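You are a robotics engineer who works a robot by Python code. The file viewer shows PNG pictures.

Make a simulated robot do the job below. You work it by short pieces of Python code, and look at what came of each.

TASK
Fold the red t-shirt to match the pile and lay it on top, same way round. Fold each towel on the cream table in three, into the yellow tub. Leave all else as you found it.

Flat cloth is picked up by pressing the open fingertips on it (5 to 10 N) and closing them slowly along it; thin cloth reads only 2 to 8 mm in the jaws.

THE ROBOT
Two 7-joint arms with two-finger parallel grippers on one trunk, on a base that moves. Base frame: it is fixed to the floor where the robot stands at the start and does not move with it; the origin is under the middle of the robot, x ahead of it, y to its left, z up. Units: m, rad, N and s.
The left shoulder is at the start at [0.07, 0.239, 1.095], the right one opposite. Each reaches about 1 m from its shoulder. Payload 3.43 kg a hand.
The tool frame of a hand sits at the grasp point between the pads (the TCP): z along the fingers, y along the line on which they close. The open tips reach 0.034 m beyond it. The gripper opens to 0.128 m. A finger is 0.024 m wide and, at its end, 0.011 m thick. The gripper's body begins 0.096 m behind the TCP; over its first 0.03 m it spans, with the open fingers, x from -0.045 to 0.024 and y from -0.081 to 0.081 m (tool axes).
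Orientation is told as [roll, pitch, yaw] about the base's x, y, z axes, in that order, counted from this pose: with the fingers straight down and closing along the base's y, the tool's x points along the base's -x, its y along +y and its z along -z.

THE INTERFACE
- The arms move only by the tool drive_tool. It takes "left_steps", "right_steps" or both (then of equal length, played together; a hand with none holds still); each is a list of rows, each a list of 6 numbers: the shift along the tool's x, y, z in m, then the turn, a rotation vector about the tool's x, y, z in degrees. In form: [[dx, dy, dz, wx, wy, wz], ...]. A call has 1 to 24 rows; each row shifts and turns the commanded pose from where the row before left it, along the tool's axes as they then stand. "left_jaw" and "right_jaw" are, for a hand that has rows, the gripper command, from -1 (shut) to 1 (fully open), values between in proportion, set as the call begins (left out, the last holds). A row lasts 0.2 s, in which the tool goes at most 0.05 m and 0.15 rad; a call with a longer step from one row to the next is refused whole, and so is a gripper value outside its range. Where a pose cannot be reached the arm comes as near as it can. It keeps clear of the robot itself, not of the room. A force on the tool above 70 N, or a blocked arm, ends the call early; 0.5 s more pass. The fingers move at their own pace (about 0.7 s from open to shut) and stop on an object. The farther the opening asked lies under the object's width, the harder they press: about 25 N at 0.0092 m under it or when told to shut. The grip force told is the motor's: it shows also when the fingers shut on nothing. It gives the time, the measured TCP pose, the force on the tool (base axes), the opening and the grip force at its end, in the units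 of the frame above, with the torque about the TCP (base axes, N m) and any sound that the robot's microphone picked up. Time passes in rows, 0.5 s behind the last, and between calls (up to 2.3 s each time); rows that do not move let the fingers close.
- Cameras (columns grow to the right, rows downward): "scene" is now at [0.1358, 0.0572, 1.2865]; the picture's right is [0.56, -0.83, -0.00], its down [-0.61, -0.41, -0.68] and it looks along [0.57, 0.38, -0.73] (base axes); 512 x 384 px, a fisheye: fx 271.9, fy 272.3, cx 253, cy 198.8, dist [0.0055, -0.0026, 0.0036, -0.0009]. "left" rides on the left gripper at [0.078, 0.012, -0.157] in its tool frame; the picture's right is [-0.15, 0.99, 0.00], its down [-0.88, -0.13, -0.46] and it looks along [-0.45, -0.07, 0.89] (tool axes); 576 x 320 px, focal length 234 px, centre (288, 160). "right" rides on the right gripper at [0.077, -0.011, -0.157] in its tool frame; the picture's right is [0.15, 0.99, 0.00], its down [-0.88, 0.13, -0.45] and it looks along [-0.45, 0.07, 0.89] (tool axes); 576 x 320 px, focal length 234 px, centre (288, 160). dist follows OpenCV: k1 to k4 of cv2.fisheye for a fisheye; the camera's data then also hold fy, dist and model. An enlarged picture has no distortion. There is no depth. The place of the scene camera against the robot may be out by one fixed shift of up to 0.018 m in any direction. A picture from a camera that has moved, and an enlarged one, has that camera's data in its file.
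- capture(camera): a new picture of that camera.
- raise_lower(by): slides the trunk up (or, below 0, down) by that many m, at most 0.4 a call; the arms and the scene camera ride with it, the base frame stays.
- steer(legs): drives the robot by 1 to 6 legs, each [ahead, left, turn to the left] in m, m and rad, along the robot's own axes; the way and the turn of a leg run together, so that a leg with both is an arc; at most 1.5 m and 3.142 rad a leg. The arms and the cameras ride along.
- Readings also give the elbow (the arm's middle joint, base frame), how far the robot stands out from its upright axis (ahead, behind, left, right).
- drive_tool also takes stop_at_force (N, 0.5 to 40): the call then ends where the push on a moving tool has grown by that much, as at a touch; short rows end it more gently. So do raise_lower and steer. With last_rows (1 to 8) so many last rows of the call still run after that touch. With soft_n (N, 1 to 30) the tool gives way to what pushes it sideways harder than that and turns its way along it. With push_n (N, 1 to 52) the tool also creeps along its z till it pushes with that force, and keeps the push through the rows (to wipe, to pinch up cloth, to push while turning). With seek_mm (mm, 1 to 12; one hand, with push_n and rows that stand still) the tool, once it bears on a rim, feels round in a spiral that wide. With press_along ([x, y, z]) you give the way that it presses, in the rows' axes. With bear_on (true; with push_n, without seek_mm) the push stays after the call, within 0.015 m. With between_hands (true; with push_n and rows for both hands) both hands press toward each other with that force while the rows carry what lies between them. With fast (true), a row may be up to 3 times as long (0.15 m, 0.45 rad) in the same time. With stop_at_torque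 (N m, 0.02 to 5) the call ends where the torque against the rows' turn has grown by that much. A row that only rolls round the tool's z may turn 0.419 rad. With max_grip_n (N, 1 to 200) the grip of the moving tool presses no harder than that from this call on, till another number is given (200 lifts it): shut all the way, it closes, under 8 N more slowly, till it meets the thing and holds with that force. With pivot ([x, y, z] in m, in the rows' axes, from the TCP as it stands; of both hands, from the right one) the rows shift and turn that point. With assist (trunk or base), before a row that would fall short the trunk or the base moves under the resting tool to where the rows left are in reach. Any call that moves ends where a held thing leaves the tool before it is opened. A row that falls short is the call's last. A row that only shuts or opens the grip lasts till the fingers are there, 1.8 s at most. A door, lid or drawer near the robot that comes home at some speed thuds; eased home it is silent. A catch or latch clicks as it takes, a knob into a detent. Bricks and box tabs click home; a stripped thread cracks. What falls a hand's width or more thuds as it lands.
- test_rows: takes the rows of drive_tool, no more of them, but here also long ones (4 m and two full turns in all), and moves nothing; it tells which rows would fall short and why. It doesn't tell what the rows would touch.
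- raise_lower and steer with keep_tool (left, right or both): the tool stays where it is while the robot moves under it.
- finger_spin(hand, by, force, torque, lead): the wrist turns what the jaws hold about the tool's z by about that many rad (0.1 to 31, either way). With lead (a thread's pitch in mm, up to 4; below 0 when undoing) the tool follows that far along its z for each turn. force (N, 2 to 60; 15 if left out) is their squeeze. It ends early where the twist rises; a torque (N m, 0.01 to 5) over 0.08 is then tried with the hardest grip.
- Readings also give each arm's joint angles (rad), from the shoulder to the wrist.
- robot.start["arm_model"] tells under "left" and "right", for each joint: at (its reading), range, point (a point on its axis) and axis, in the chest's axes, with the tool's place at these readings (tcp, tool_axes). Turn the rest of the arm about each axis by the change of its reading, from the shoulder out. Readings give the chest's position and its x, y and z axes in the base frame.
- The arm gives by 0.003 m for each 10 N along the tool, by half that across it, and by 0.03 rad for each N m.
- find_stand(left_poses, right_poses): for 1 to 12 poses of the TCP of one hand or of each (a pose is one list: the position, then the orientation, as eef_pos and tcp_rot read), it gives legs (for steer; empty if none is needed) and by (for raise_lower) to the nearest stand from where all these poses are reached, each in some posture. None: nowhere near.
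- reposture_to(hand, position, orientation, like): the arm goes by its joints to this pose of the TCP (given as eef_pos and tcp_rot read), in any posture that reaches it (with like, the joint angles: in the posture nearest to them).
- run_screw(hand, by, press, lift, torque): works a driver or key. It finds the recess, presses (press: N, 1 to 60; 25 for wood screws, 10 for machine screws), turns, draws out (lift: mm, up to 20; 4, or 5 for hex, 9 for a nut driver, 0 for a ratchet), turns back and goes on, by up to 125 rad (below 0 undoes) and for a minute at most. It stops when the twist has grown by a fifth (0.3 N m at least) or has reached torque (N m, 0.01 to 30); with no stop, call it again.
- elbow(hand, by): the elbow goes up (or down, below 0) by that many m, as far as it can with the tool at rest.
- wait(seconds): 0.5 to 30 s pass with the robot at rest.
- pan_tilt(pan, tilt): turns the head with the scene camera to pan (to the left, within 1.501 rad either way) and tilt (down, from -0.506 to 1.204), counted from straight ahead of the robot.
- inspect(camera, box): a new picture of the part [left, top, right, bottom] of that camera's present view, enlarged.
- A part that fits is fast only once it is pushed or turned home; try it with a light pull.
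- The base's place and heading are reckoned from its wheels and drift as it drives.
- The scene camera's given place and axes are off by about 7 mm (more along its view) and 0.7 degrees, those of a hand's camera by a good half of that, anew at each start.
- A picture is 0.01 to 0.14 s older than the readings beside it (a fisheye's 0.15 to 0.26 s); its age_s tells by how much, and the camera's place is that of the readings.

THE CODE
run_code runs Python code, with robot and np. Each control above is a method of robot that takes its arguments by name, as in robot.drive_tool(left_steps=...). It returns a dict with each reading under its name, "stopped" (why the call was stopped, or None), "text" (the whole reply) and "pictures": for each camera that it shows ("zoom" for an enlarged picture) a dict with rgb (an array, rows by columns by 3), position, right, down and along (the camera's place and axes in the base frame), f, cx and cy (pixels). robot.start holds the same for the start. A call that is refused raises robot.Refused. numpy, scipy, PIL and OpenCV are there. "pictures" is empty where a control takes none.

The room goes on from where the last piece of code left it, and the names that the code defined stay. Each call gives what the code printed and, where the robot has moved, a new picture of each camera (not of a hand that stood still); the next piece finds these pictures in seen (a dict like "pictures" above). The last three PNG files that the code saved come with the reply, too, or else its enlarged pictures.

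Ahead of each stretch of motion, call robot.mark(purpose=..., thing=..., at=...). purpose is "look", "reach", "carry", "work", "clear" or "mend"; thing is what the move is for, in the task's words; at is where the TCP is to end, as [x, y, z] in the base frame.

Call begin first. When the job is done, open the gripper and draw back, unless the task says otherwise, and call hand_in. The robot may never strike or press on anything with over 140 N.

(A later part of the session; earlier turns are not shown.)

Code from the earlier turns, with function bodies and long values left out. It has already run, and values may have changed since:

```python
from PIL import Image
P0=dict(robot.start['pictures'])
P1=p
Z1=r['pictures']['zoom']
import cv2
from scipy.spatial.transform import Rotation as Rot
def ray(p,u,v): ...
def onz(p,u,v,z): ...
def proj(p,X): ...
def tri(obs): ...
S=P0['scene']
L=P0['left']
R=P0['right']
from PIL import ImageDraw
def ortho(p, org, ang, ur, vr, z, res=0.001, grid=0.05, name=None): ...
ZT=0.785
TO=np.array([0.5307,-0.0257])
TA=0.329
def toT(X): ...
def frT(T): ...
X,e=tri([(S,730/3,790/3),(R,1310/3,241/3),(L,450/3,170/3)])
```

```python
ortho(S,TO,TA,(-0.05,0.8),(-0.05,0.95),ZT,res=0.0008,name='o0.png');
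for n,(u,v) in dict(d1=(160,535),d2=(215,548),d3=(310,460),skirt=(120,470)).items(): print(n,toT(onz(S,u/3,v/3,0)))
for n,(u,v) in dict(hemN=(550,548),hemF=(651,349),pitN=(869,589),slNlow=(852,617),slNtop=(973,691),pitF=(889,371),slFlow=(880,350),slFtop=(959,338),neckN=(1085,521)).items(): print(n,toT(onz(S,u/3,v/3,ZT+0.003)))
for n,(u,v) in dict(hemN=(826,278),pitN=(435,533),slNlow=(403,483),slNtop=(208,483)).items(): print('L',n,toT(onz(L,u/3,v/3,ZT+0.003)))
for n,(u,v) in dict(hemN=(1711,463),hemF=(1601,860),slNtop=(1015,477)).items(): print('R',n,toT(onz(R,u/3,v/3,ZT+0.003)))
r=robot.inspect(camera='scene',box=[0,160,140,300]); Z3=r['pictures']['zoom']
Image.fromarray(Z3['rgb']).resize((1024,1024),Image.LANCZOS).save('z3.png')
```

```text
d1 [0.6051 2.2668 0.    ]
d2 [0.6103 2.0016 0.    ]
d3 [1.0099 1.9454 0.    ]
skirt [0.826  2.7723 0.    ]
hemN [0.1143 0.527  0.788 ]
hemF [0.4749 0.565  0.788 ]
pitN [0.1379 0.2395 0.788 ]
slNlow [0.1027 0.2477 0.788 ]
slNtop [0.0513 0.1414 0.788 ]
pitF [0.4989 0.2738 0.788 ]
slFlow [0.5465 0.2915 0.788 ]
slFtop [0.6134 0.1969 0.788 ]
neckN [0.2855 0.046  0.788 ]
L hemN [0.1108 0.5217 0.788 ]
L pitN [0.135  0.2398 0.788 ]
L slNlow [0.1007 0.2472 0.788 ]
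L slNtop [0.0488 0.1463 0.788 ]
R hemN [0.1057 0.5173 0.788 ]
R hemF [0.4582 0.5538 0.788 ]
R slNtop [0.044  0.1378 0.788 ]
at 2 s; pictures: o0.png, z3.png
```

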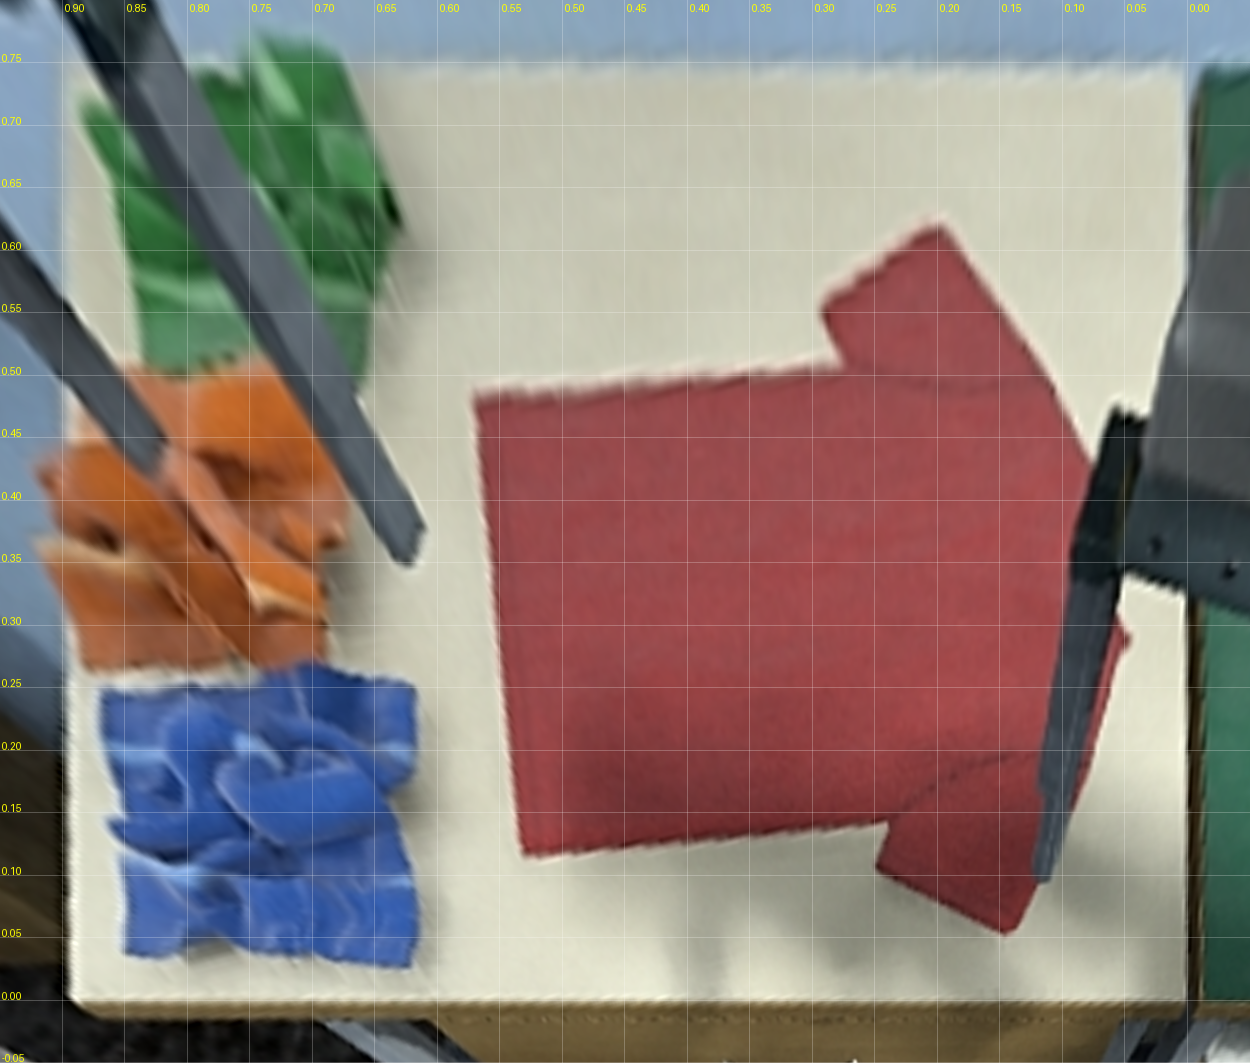

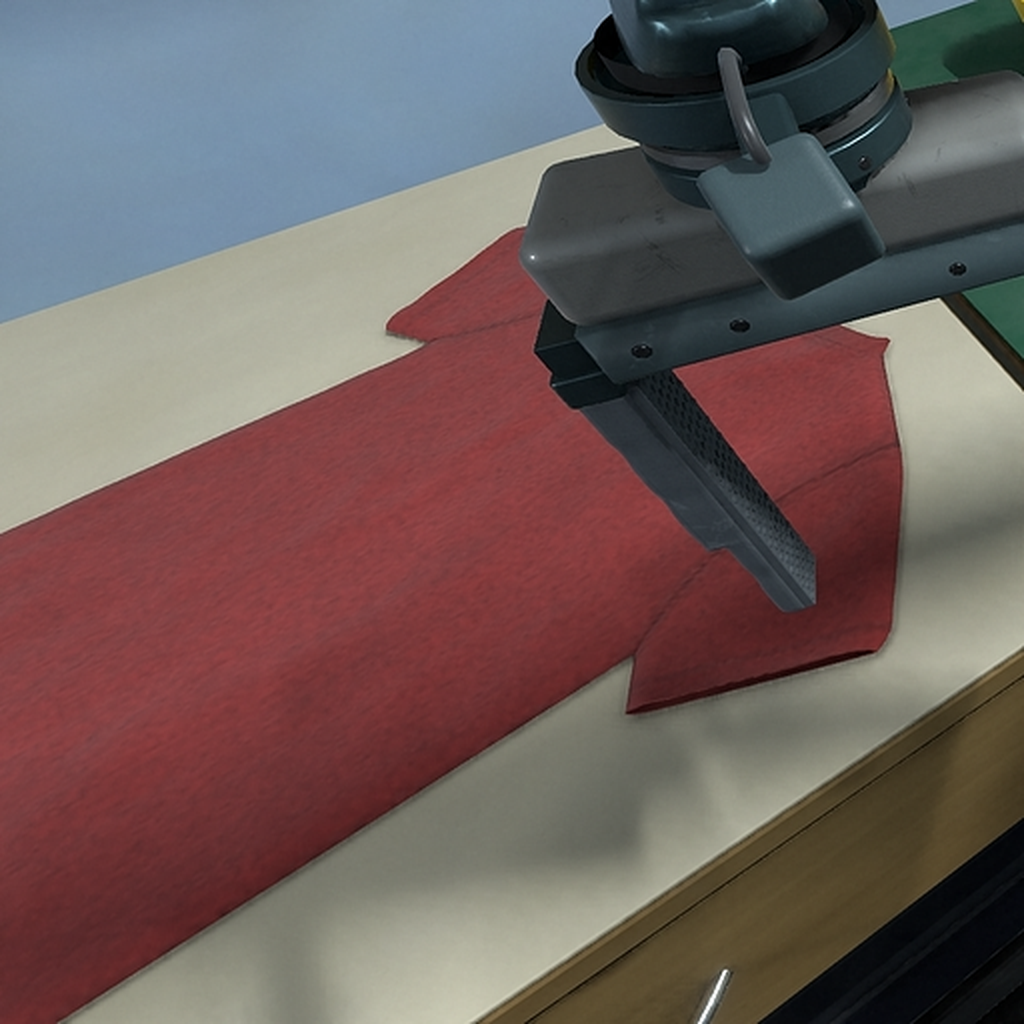

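```python
R0=np.diag([-1.,1,-1])
def rpy2R(e): return Rot.from_euler('xyz',e).as_matrix()@R0
def R2rpy(Rm): return Rot.from_matrix(Rm@R0.T).as_euler('xyz')
ST={'r':r}
def upd(r):
    if 'left_eef_pos' in r: ST['r']=r
    return r
def pose(h):
    r=ST['r']; return np.array(r[h+'_eef_pos'],float), rpy2R(r[h+'_tcp_rot'])
def base(): return np.array(ST['r']['robot x, y, heading'],float)
def leg_to(x,y,th,b=None):
    b=base() if b is None else b
    d=np.array([x-b[0],y-b[1]]); c,s=np.cos(b[2]),np.sin(b[2]); d=np.array([c*d[0]+s*d[1],-s*d[0]+c*d[1]])
    t=(th-b[2]+np.pi)%(2*np.pi)-np.pi
    V=np.eye(2) if abs(t)<1e-6 else np.array([[np.sin(t)/t,-(1-np.cos(t))/t],[(1-np.cos(t))/t,np.sin(t)/t]])
    u=np.linalg.solve(V,d); return [float(u[0]),float(u[1]),float(t)]
def show(r=None):
    r=r or ST['r']
    print('t',r.get('t'),'stopped',r.get('stopped'),'base',toT(r['robot x, y, heading'][:2]),round(r['robot x, y, heading'][2]-TA,3),'chest z',r['chest position'][2],'out',r['stands out'])
    for h in('left','right'):
        e=np.array(r[h+'_tcp_rot'])-[0,0,TA]
        print(' ',h,'T',toT(r[h+'_eef_pos']),'rpy',np.round(np.degrees(e),1),'F',r[h+'_wrist_force'],'w',r[h+'_grip_width'],'g',r[h+'_grasp_force'],'elb',toT(r[h+'_elbow']),'q',r[h+'_joint angles'])
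    for ln in r['text'].split('\n'):
        if not any(ln.startswith(k) for k in ('t:','left_','right_','trunk travel','robot x','stands out','chest','head pan')): print('  >>',ln)
ST['r']=robot.start
g=frT([-0.31,0.33]); lg=leg_to(g[0],g[1],TA); print(g,lg)
robot.mark(purpose="reach", thing="the red t-shirt", at=list(map(float,frT([0.12,0.5,0.99]))))
r=upd(robot.steer(legs=[lg])); show()
r=upd(robot.pan_tilt(pan=0.0,tilt=0.85)); show()
```

```text
[0.1307 0.1864] [0.1611455895528891, 0.1623118935660034, 0.32799999999999985]
t 4.1 stopped None base [-0.3061  0.328 ] -0.005 chest z 1.0949 out [0.56, 0.3, 0.73, 0.38]
  left T [0.176  0.8475 0.9945] rpy [ 0.   0.  -0.2] F [-0.2, 0.1, 0.3] w 0.128 g 0.1 elb [-0.1328  0.9781  1.171 ] q [2.36, 1.344, -2.121, 1.874, 1.792, -1.735, 0.501]
  right T [0.1373 0.347  0.9826] rpy [-0.1  0.1 -0.5] F [-0.1, 0.1, 0.0] w 0.128 g 0.0 elb [0.178  0.0129 1.178 ] q [1.756, 0.248, -1.412, 2.025, 1.822, -1.674, 1.806]
t 5.4 stopped None base [-0.3062  0.3279] -0.005 chest z 1.0949 out [0.56, 0.3, 0.73, 0.38]
  left T [0.1762 0.8479 0.994 ] rpy [-0.1  0.1 -0.2] F [0.0, 0.0, 0.1] w 0.128 g 0.0 elb [-0.1328  0.9781  1.171 ] q [2.36, 1.344, -2.121, 1.874, 1.792, -1.733, 0.501]
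  right T [0.1375 0.3473 0.9824] rpy [-0.2  0.1 -0.5] F [0.0, 0.4, 0.0] w 0.128 g 0.2 elb [0.178  0.0129 1.178 ] q [1.756, 0.248, -1.412, 2.025, 1.822, -1.674, 1.806]
at 5 s; pictures: scene, right, left
```

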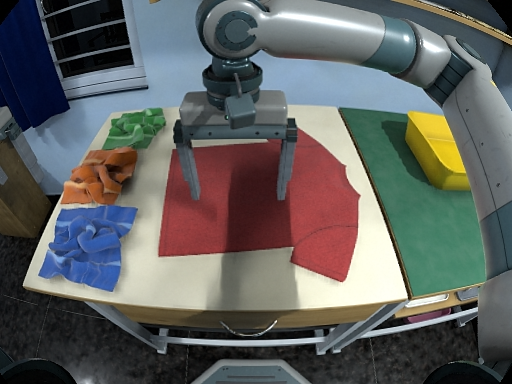

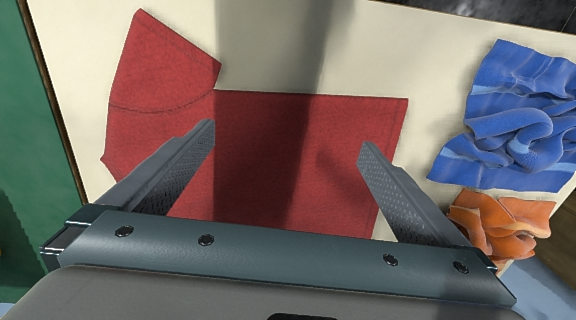

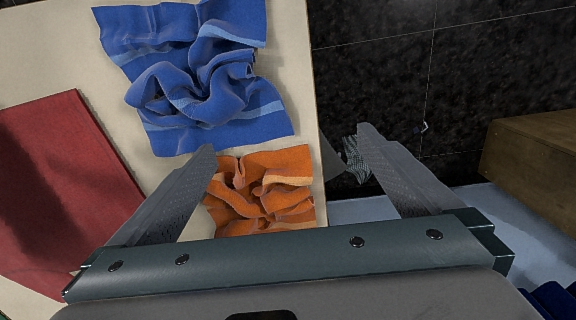

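```python
P2=dict(seen)
def zoom(box,cam='scene',name=None,k=2):
    z=robot.inspect(camera=cam,box=box)['pictures']['zoom']
    if name: Image.fromarray(z['rgb']).resize((z['rgb'].shape[1]*k,z['rgb'].shape[0]*k),Image.LANCZOS).save(name)
    return z
Za=zoom([270,130,420,290],name='za.png')
Zb=zoom([140,100,380,300])
ortho(Zb,TO,TA,(-0.02,0.7),(-0.02,0.65),ZT+0.004,res=0.0006,name='o0.png');
ortho(P2['right'],TO,TA,(-0.02,0.5),(-0.02,0.95),ZT+0.004,res=0.0008,name='o1.png');
```

```text
at 5 s; pictures: za.png, o0.png, o1.png
```

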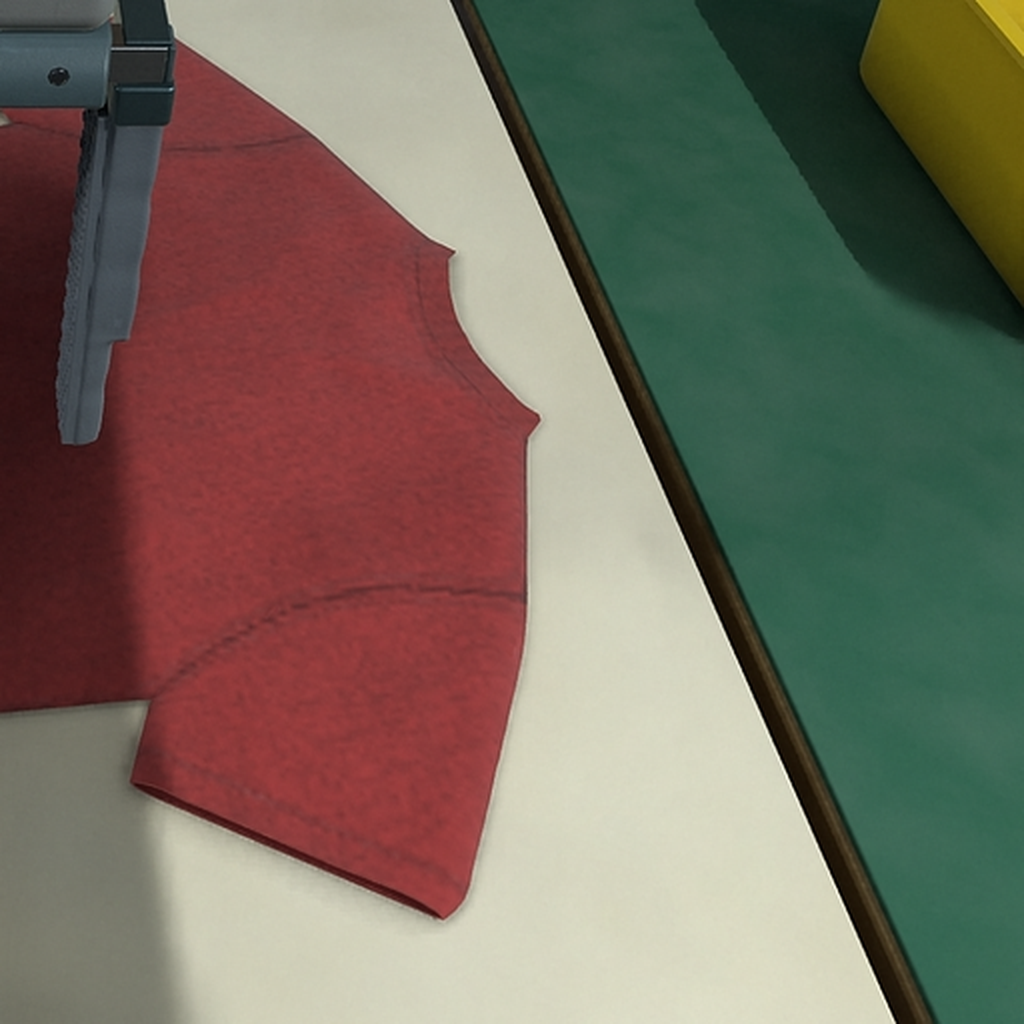

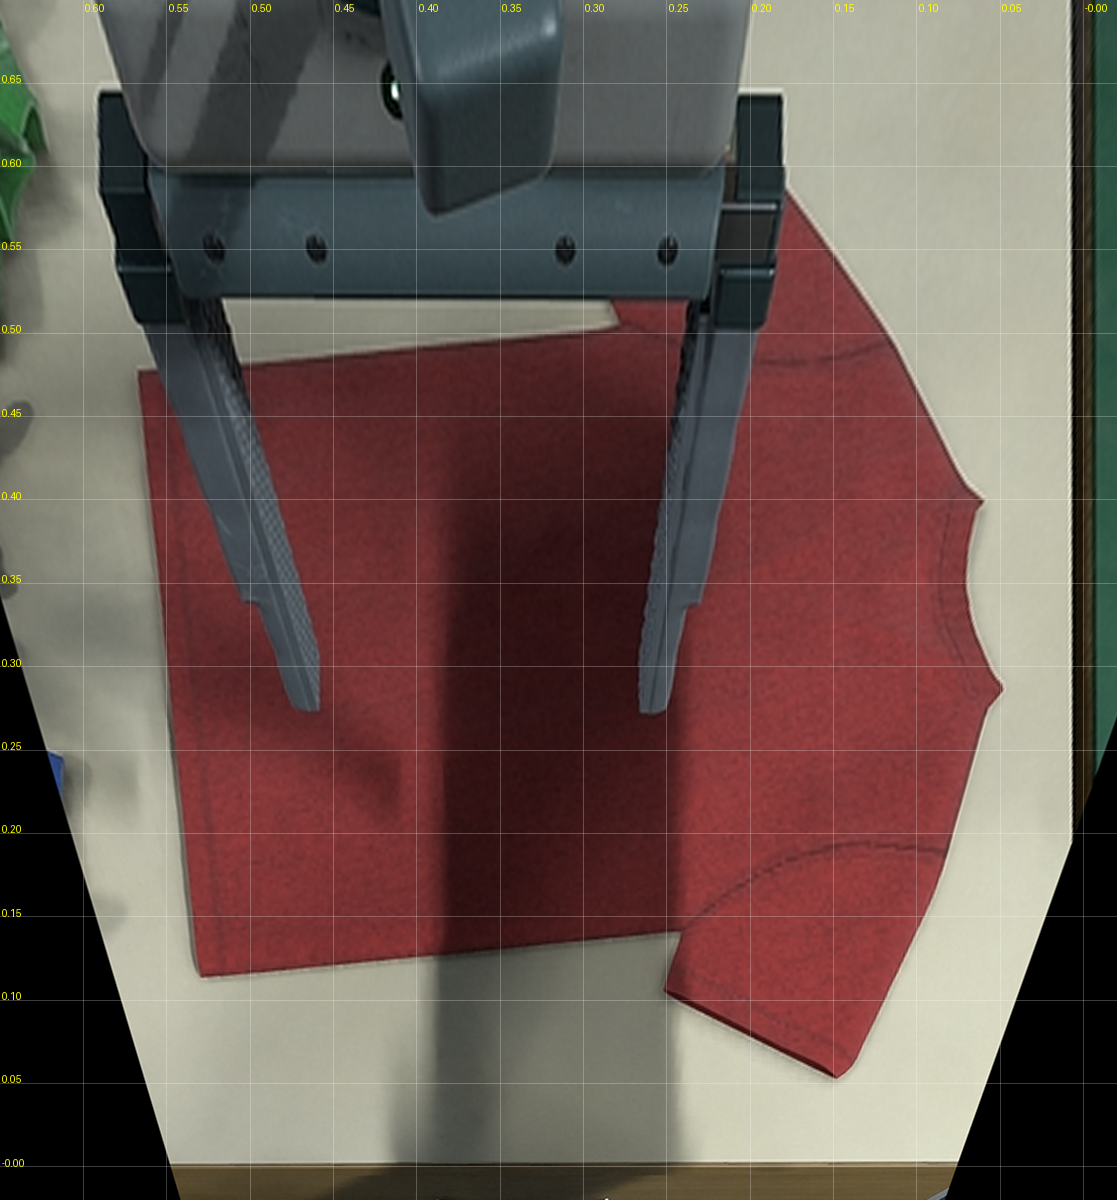

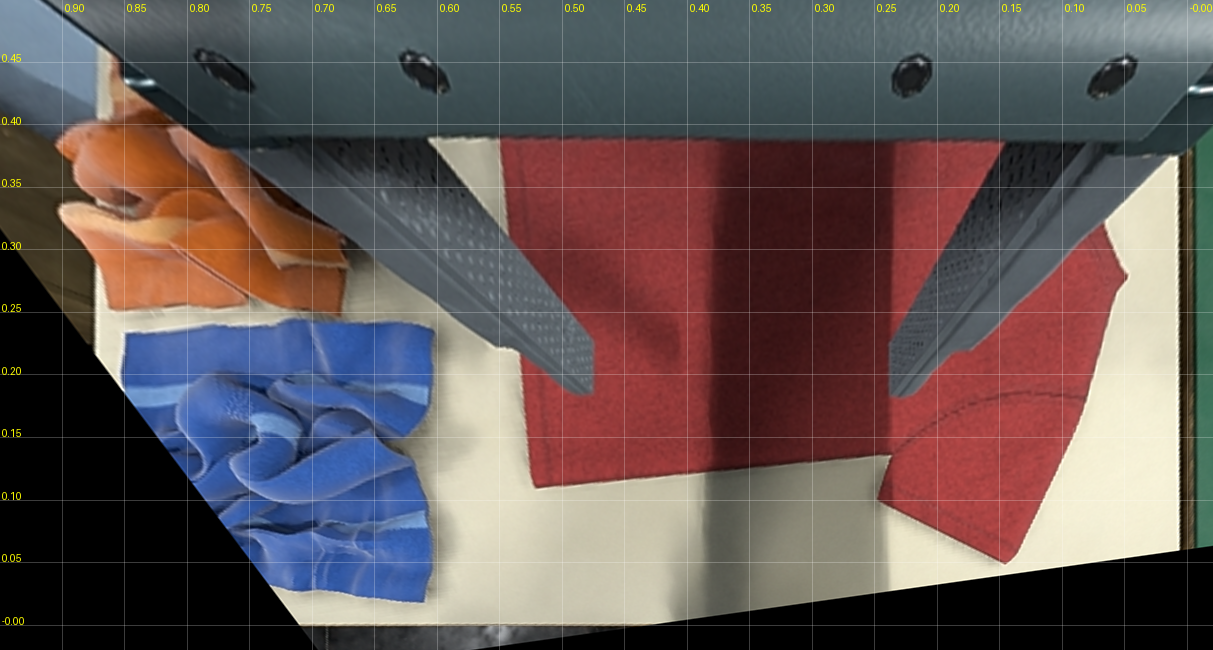

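```python
from scipy.spatial.transform import Slerp
def RT(roll=0,pitch=0,yaw=0):   # degrees, in the table's frame
    return Rot.from_euler('z',TA).as_matrix()@rpy2R(np.radians([roll,pitch,yaw]))
def rows_from(p,Rm,poses):
    out=[]
    for q,Q in poses:
        d=Rm.T@(q-p); w=np.degrees(Rot.from_matrix(Rm.T@Q).as_rotvec())
        out.append([float(x) for x in list(d)+list(w)]); p,Rm=q,Q
    return out
def ease(n):
    t=np.arange(1,n+1)/n
    return 0.5*t+0.5*(1-np.cos(np.pi*t))/2
def bez(pts,t):
    pts=[np.asarray(p,float) for p in pts]
    while len(pts)>1: pts=[(1-t)*a+t*b for a,b in zip(pts[:-1],pts[1:])]
    return pts[0]
def slerp(A,B,t): return A@Rot.from_rotvec(t*Rot.from_matrix(A.T@B).as_rotvec()).as_matrix()
def curve(h,ctrlT,Q=None,rot_end=1.0):
    p,Rm=pose(h); pts=[p]+[frT(c) for c in ctrlT]; Q=Rm if Q is None else Q
    return lambda t:(bez(pts,t),slerp(Rm,Q,min(1,t/rot_end)))
def plan(fs,step=0.042,rstep=7.5,nmin=2):
    for n in range(nmin,200):
        ts=ease(n); rows={h:rows_from(*pose(h),[f(t) for t in ts]) for h,f in fs.items()}
        if all(np.linalg.norm(x[:3])<=step and np.linalg.norm(x[3:])<=rstep for rr in rows.values() for x in rr): return rows
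def jaw(w): return float(np.clip(2*w/0.128-1,-1,1))
def test(rows):
    r=robot.test_rows(**{h+'_steps':v for h,v in rows.items()}); print(r['text']); return r
def run(rows,jaws={},quiet=False,**kw):
    n=len(next(iter(rows.values()))); k=int(np.ceil(n/24)); m=int(np.ceil(n/k))
    for i in range(0,n,m):
        a={h+'_steps':v[i:i+m] for h,v in rows.items()}
        if i==0: a.update({h+'_jaw':jaw(w) for h,w in jaws.items()})
        r=upd(robot.drive_tool(**a,**kw))
        if r['stopped']: break
    if not quiet or r['stopped']: show(r)
    return r
def mark(purpose,thing,T): robot.mark(purpose=purpose,thing=thing,at=[float(x) for x in frT(T)])
SO=np.array([0.290,0.5415]); SS=np.array([0.095,-0.9955]); SW=np.array([0.9955,0.095]); SY=5.45
def sh(s,w,z): return np.array(list(SO+s*SS+w*SW)+[z])
TIP=0.034
gl=sh(0.036,-0.165,ZT+TIP+0.03); gr=sh(0.355,-0.243,ZT+TIP+0.03)
rows=plan({'left':curve('left',[[0.15,0.6,0.99],gl+[0,0,0.09],gl],RT(0,0,SY)),'right':curve('right',[gr+[0,0,0.12],gr],RT(0,0,SY))})
print(len(rows['left']),gl,gr); test(rows)
```

```text
15 [0.1292 0.49   0.849 ] [0.0818 0.165  0.849 ]
every row is in reach
at 5 s; pictures: scene
```

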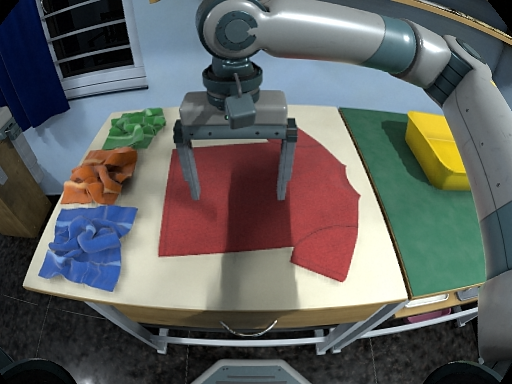

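```python
CAL=[(S,robot.start),(P1,None),(Zb,ST['r'])]
mark("reach","the red t-shirt",gl)
r=run(rows,{'left':0.045,'right':0.045})
print(r['pictures'].keys())
def tips(h,r=None):
    r=r or ST['r']; p=np.array(r[h+'_eef_pos']); Q=rpy2R(r[h+'_tcp_rot']); w=r[h+'_grip_width']
    return [p+Q@np.array([0,s*(w/2+0.0055),TIP]) for s in(-1,1)]
def handview(h,name,z=None,half=0.1,res=0.0004):
    p=robot.capture(camera=h)['pictures'][h]; c=toT(pose(h)[0]); z=ZT+0.004 if z is None else z
    ortho(p,TO,TA,(c[0]-half,c[0]+half),(c[1]-half*1.5,c[1]+half*1.5),z,res=res,grid=0.02,name=name); return p
handview('left','hl.png'); handview('right','hr.png');
```

```text
t 9.8 stopped None base [-0.3062  0.3279] -0.005 chest z 1.0948 out [0.5, 0.3, 0.55, 0.57]
  left T [0.1286 0.489  0.85  ] rpy [ 0.1 -0.1  5.4] F [-0.3, 0.1, 0.4] w 0.045 g 0.1 elb [0.1049 0.7955 1.228 ] q [1.993, 0.63, -2.115, 2.346, 1.62, -1.138, 1.714]
  right T [0.0808 0.1638 0.8494] rpy [0.2 0.1 5.3] F [0.0, 0.2, 0.1] w 0.045 g 0.1 elb [ 0.1036 -0.1741  1.071 ] q [1.496, 0.728, -1.511, 2.48, 1.541, -1.618, 1.653]
  >> left joints allow a turn about the tool's z of: [4.712, -1.222]
  >> right joints allow a turn about the tool's z of: [1.222, -4.538]
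dict_keys([])
at 10 s; pictures: scene, right, left, hl.png, hr.png
```

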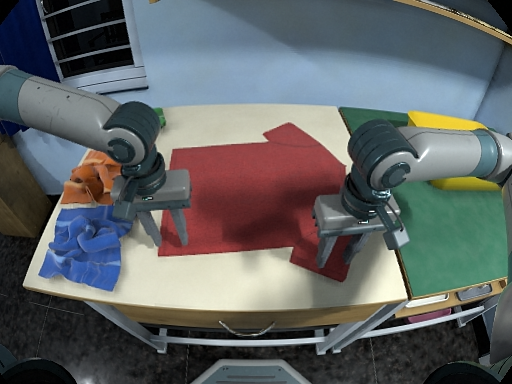

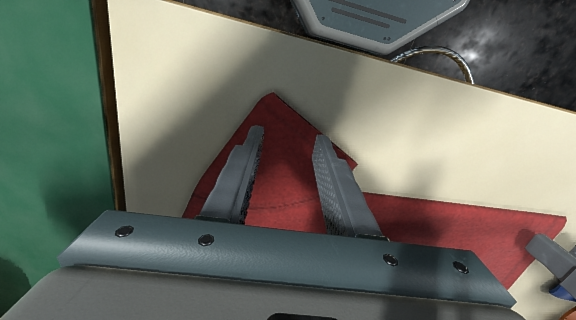

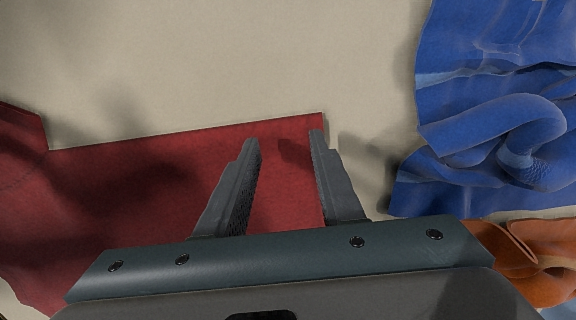

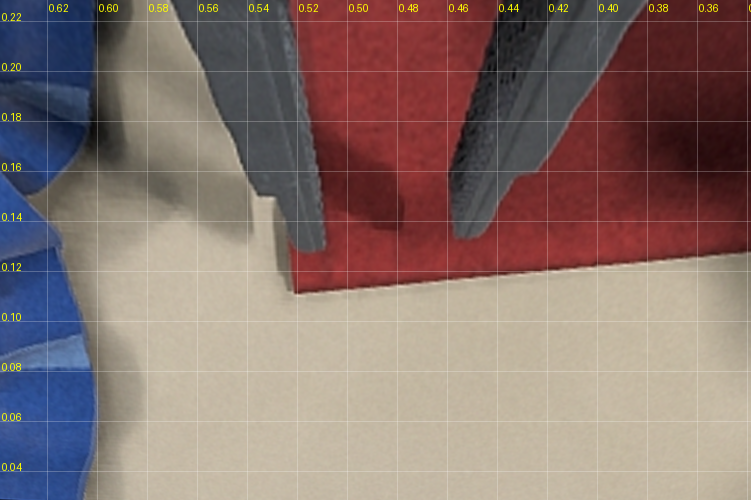

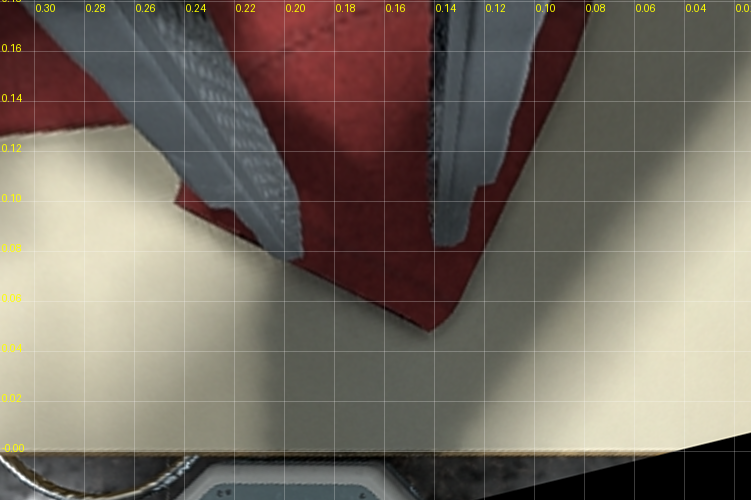

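```python
CAL.append((seen['scene'],ST['r']))
def still(n): return [[0.]*6 for _ in range(n)]
gl=np.array([0.129,0.487,ZT+TIP+0.009]); gr=np.array([0.085,0.161,ZT+TIP+0.009])
mark("reach","the red t-shirt",gl-[0,0,0.008])
rows=plan({'left':curve('left',[gl],RT(0,0,SY)),'right':curve('right',[gr],RT(0,0,SY))})
r=run(rows)
r=run({'left':still(6),'right':still(6)},push_n=7)
```

```text
t 11.0 stopped None base [-0.3062  0.3279] -0.005 chest z 1.0948 out [0.5, 0.3, 0.55, 0.57]
  left T [0.1281 0.4876 0.8278] rpy [ 0.1 -0.1  5.4] F [-0.4, 0.0, 0.4] w 0.045 g 0.0 elb [0.1131 0.7916 1.213 ] q [1.946, 0.618, -2.135, 2.342, 1.557, -1.122, 1.744]
  right T [0.085  0.161  0.8283] rpy [-0.4 -0.3  5.8] F [-0.4, 0.2, 0.1] w 0.045 g 0.0 elb [ 0.1011 -0.1754  1.057 ] q [1.456, 0.731, -1.543, 2.47, 1.47, -1.614, 1.628]
  >> left joints allow a turn about the tool's z of: [4.712, -1.222]
  >> right joints allow a turn about the tool's z of: [1.396, -4.538]
t 12.6 stopped None base [-0.3062  0.3279] -0.005 chest z 1.0949 out [0.5, 0.3, 0.55, 0.57]
  left T [0.128  0.4871 0.817 ] rpy [ 0.1 -0.2  5.4] F [0.3, 0.5, 3.3] w 0.045 g 0.6 elb [0.1179 0.79   1.205 ] q [1.922, 0.613, -2.143, 2.339, 1.524, -1.117, 1.758]
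  right T [0.0848 0.161  0.8167] rpy [-0.3 -0.2  5.8] F [-1.1, 0.1, 3.0] w 0.045 g 0.3 elb [ 0.1001 -0.175   1.048 ] q [1.431, 0.733, -1.557, 2.464, 1.436, -1.607, 1.621]
  >> left joints allow a turn about the tool's z of: [4.712, -1.222]
  >> right joints allow a turn about the tool's z of: [1.396, -4.538]
at 13 s; pictures: scene, right, left
```

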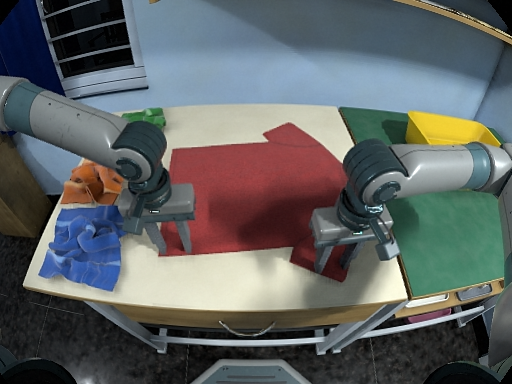

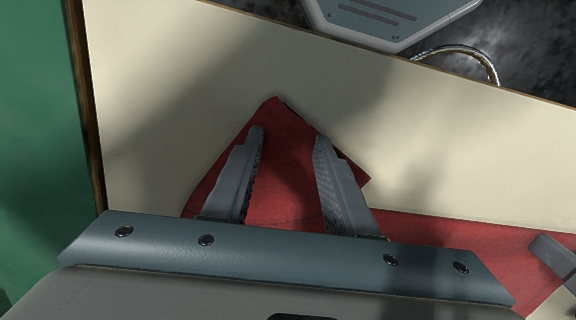

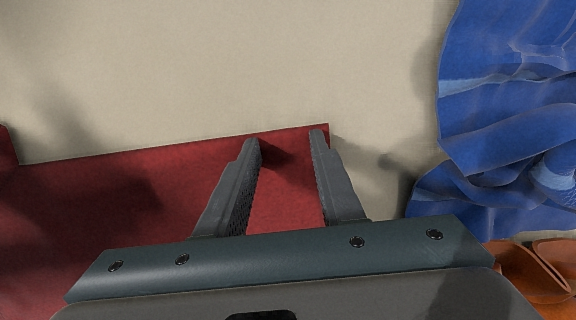

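```python
def pinch(hs,w0,shift,push=7,step=0.011):
    # shift: per hand, the share (-1..1) of half the closing by which the TCP moves along the tool's y
    w=w0
    while True:
        wn=w-step
        last=wn<0.0125
        dw=(w-0.008) if last else step
        rows={h:[[0,shift[h]*dw/2,0,0,0,0]]+still(2 if last else 1) for h in hs}
        r=run(rows,{h:(0 if last else wn) for h in hs},quiet=True,push_n=push)
        print([(h,r[h+'_grip_width'],r[h+'_wrist_force'][2],r[h+'_eef_pos'][2]) for h in hs])
        w=wn
        if last or r['stopped']: break
    show(r); return r
mark("work","the red t-shirt",toT(pose('left')[0]))
r=pinch(['left','right'],0.045,{'left':-1,'right':1},step=0.0105)
zl=zoom([200,60,380,240],'left','zl.png'); zr=zoom([200,60,380,240],'right','zr.png')
```

```text
[('left', 0.0347, 5.9, 0.8167), ('right', 0.0347, 5.7, 0.8164)]
[('left', 0.0223, 4.8, 0.8169), ('right', 0.0226, 7.7, 0.8163)]
[('left', 0.0121, 7.5, 0.8168), ('right', 0.0124, 6.0, 0.8163)]
[('left', 0.0037, 6.4, 0.8168), ('right', 0.0037, 6.6, 0.8163)]
t 17.3 stopped None base [-0.3062  0.3279] -0.007 chest z 1.0948 out [0.51, 0.3, 0.53, 0.55]
  left T [0.1297 0.4705 0.8168] rpy [ 0.5 -0.2  5.7] F [-0.6, 5.2, 6.4] w 0.0037 g 2.9 elb [0.1285 0.7716 1.2039] q [1.909, 0.565, -2.122, 2.32, 1.534, -1.122, 1.787]
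  right T [0.0838 0.178  0.8163] rpy [-0.6  0.   5.6] F [1.7, -4.5, 6.6] w 0.0037 g 7.9 elb [ 0.1129 -0.1562  1.046 ] q [1.429, 0.677, -1.557, 2.45, 1.44, -1.618, 1.669]
  >> left joints allow a turn about the tool's z of: [4.712, -1.222]
  >> right joints allow a turn about the tool's z of: [1.396, -4.712]
at 17 s; pictures: scene, right, left, zl.png, zr.png
```

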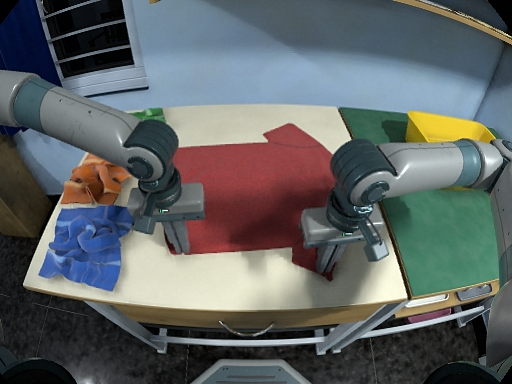

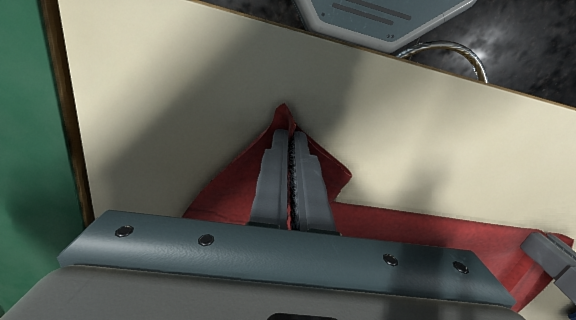

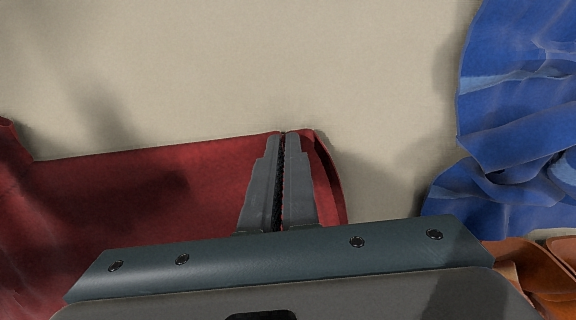

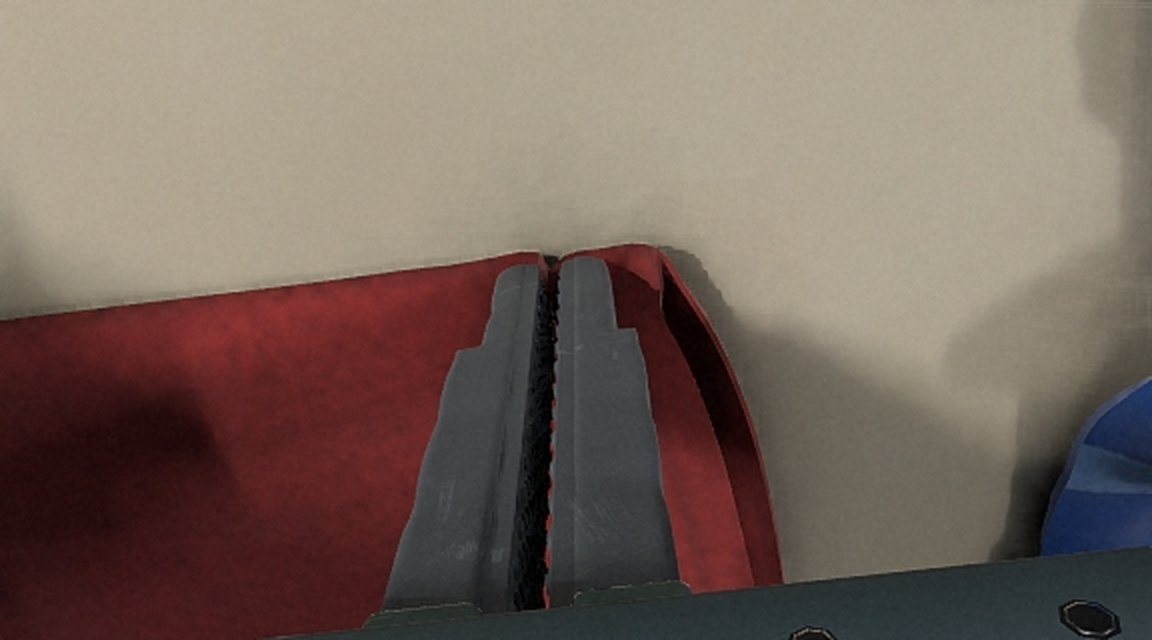

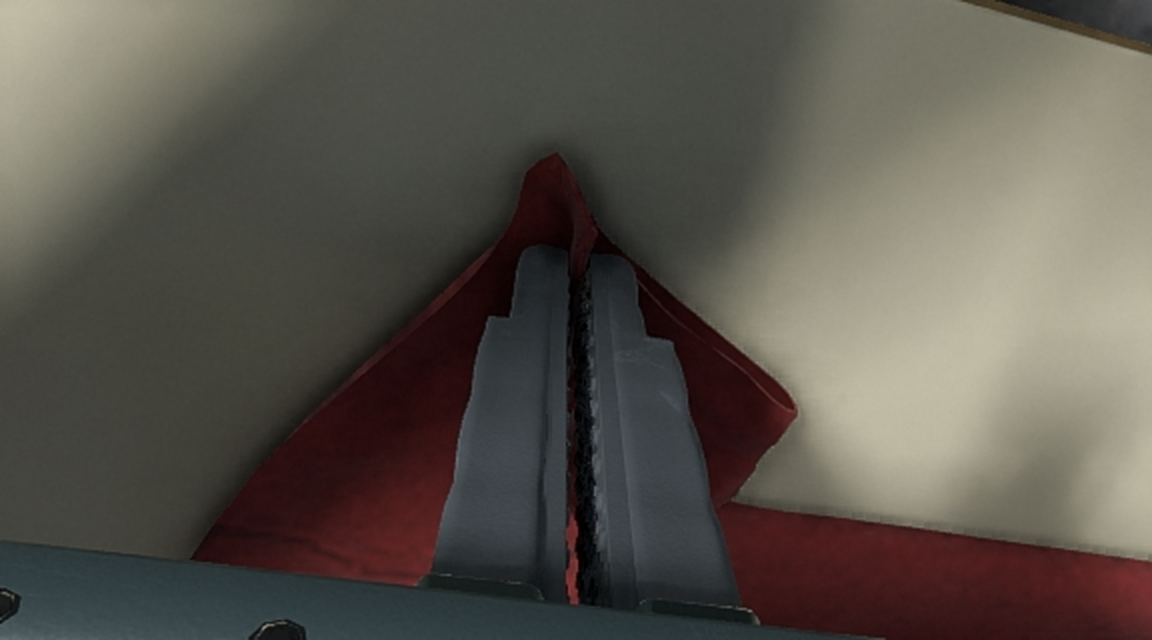

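```python
ZT=0.782
def tipT(h):
    p,Q=pose(h); return toT(p+Q[:,2]*TIP)
def tosh(T): d=np.array(T[:2])-SO; return np.array([d@SS,d@SW])
def tip2pose(T,Q): return frT(T)-Q[:,2]*TIP,Q
G={h:tosh(tipT(h)) for h in('left','right')}; print(G)
WF=-0.09
def arc(h,ph0,ph1,pit0,pit1,short=0.02,hend=0.02,k=0.9):
    s,w=G[h]; rr=WF-w
    def f(t):
        ph=np.radians(ph0+(ph1-ph0)*t); u=ph/np.pi
        ww=WF-rr*np.cos(ph)-np.sign(rr)*short*u**2
        z=ZT+0.002+k*abs(rr)*np.sin(ph)+hend*u
        return tip2pose(sh(s,ww,z),RT(0,pit0+(pit1-pit0)*t,SY))
    return f
rows=plan({h:arc(h,0,100,0,8) for h in G},step=0.03)
test(rows)
mark("work","the red t-shirt",sh(0.055,-0.03,0.84))
r=run(rows)
```

```text
{'left': array([ 0.0551, -0.1662]), 'right': array([ 0.3426, -0.2398])}
every row is in reach
t 20.2 stopped None base [-0.3062  0.3279] -0.005 chest z 1.0959 out [0.65, 0.3, 0.53, 0.5]
  left T [0.2171 0.4781 0.894 ] rpy [-0.4  7.9  5.2] F [-0.6, -0.5, 0.2] w 0.0025 g 24.8 elb [0.1156 0.7802 1.228 ] q [1.969, 0.592, -2.018, 1.958, 1.944, -1.281, 1.311]
  right T [0.2566 0.1947 0.96  ] rpy [0.6 7.8 5.7] F [-0.2, -0.2, -0.2] w 0.0037 g 8.2 elb [ 0.142 -0.108  1.147] q [1.695, 0.545, -1.475, 1.768, 1.834, -1.752, 1.154]
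  >> left joints allow a turn about the tool's z of: [4.363, -1.92]
  >> right joints allow a turn about the tool's z of: [1.92, -4.189]
at 20 s; pictures: scene, right, left
```

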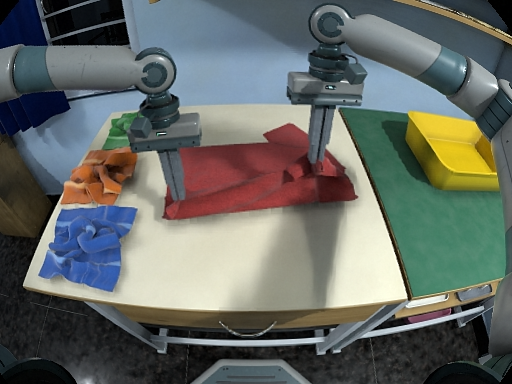

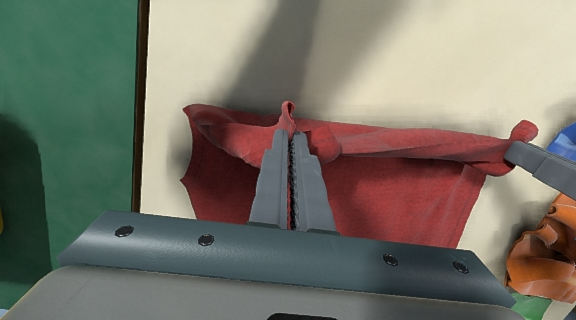

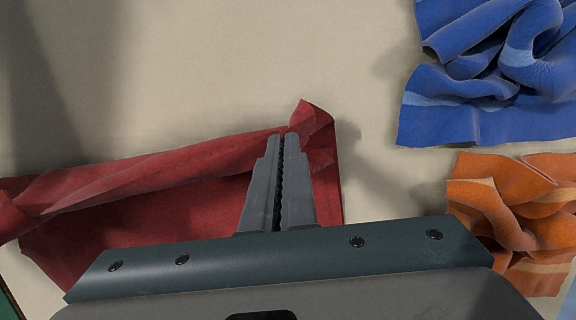

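```python
CAL.append((seen['scene'],ST['r']))
Zc=zoom([140,90,380,260],name='zc.png',k=3)
def shirt_lines(name,img_args):
    pass
def omap(p,name,ur=(-0.02,0.7),vr=(-0.02,0.65),z=None,res=0.0006,lines=[],grid=0.05):
    z=ZT+0.005 if z is None else z
    ortho(p,TO,TA,ur,vr,z,res=res,grid=grid,name=name)
    I=Image.open(name); d=ImageDraw.Draw(I,'RGBA')
    for ln in lines:
        d.line([((vr[1]-q[1])/res,(ur[1]-q[0])/res) for q in ln],fill=(0,255,255,200),width=1)
    I.save(name)
SL=[[sh(0,w,0),sh(0.49,w,0)] for w in(-0.0925,0,0.0925)]+[[sh(0,-0.18,0),sh(0,0.18,0)]]
omap(Zc,'o0.png',lines=SL)
omap(seen['right'],'o1.png',ur=(0.1,0.5),lines=SL)
```

```text
at 20 s; pictures: zc.png, o0.png, o1.png
```

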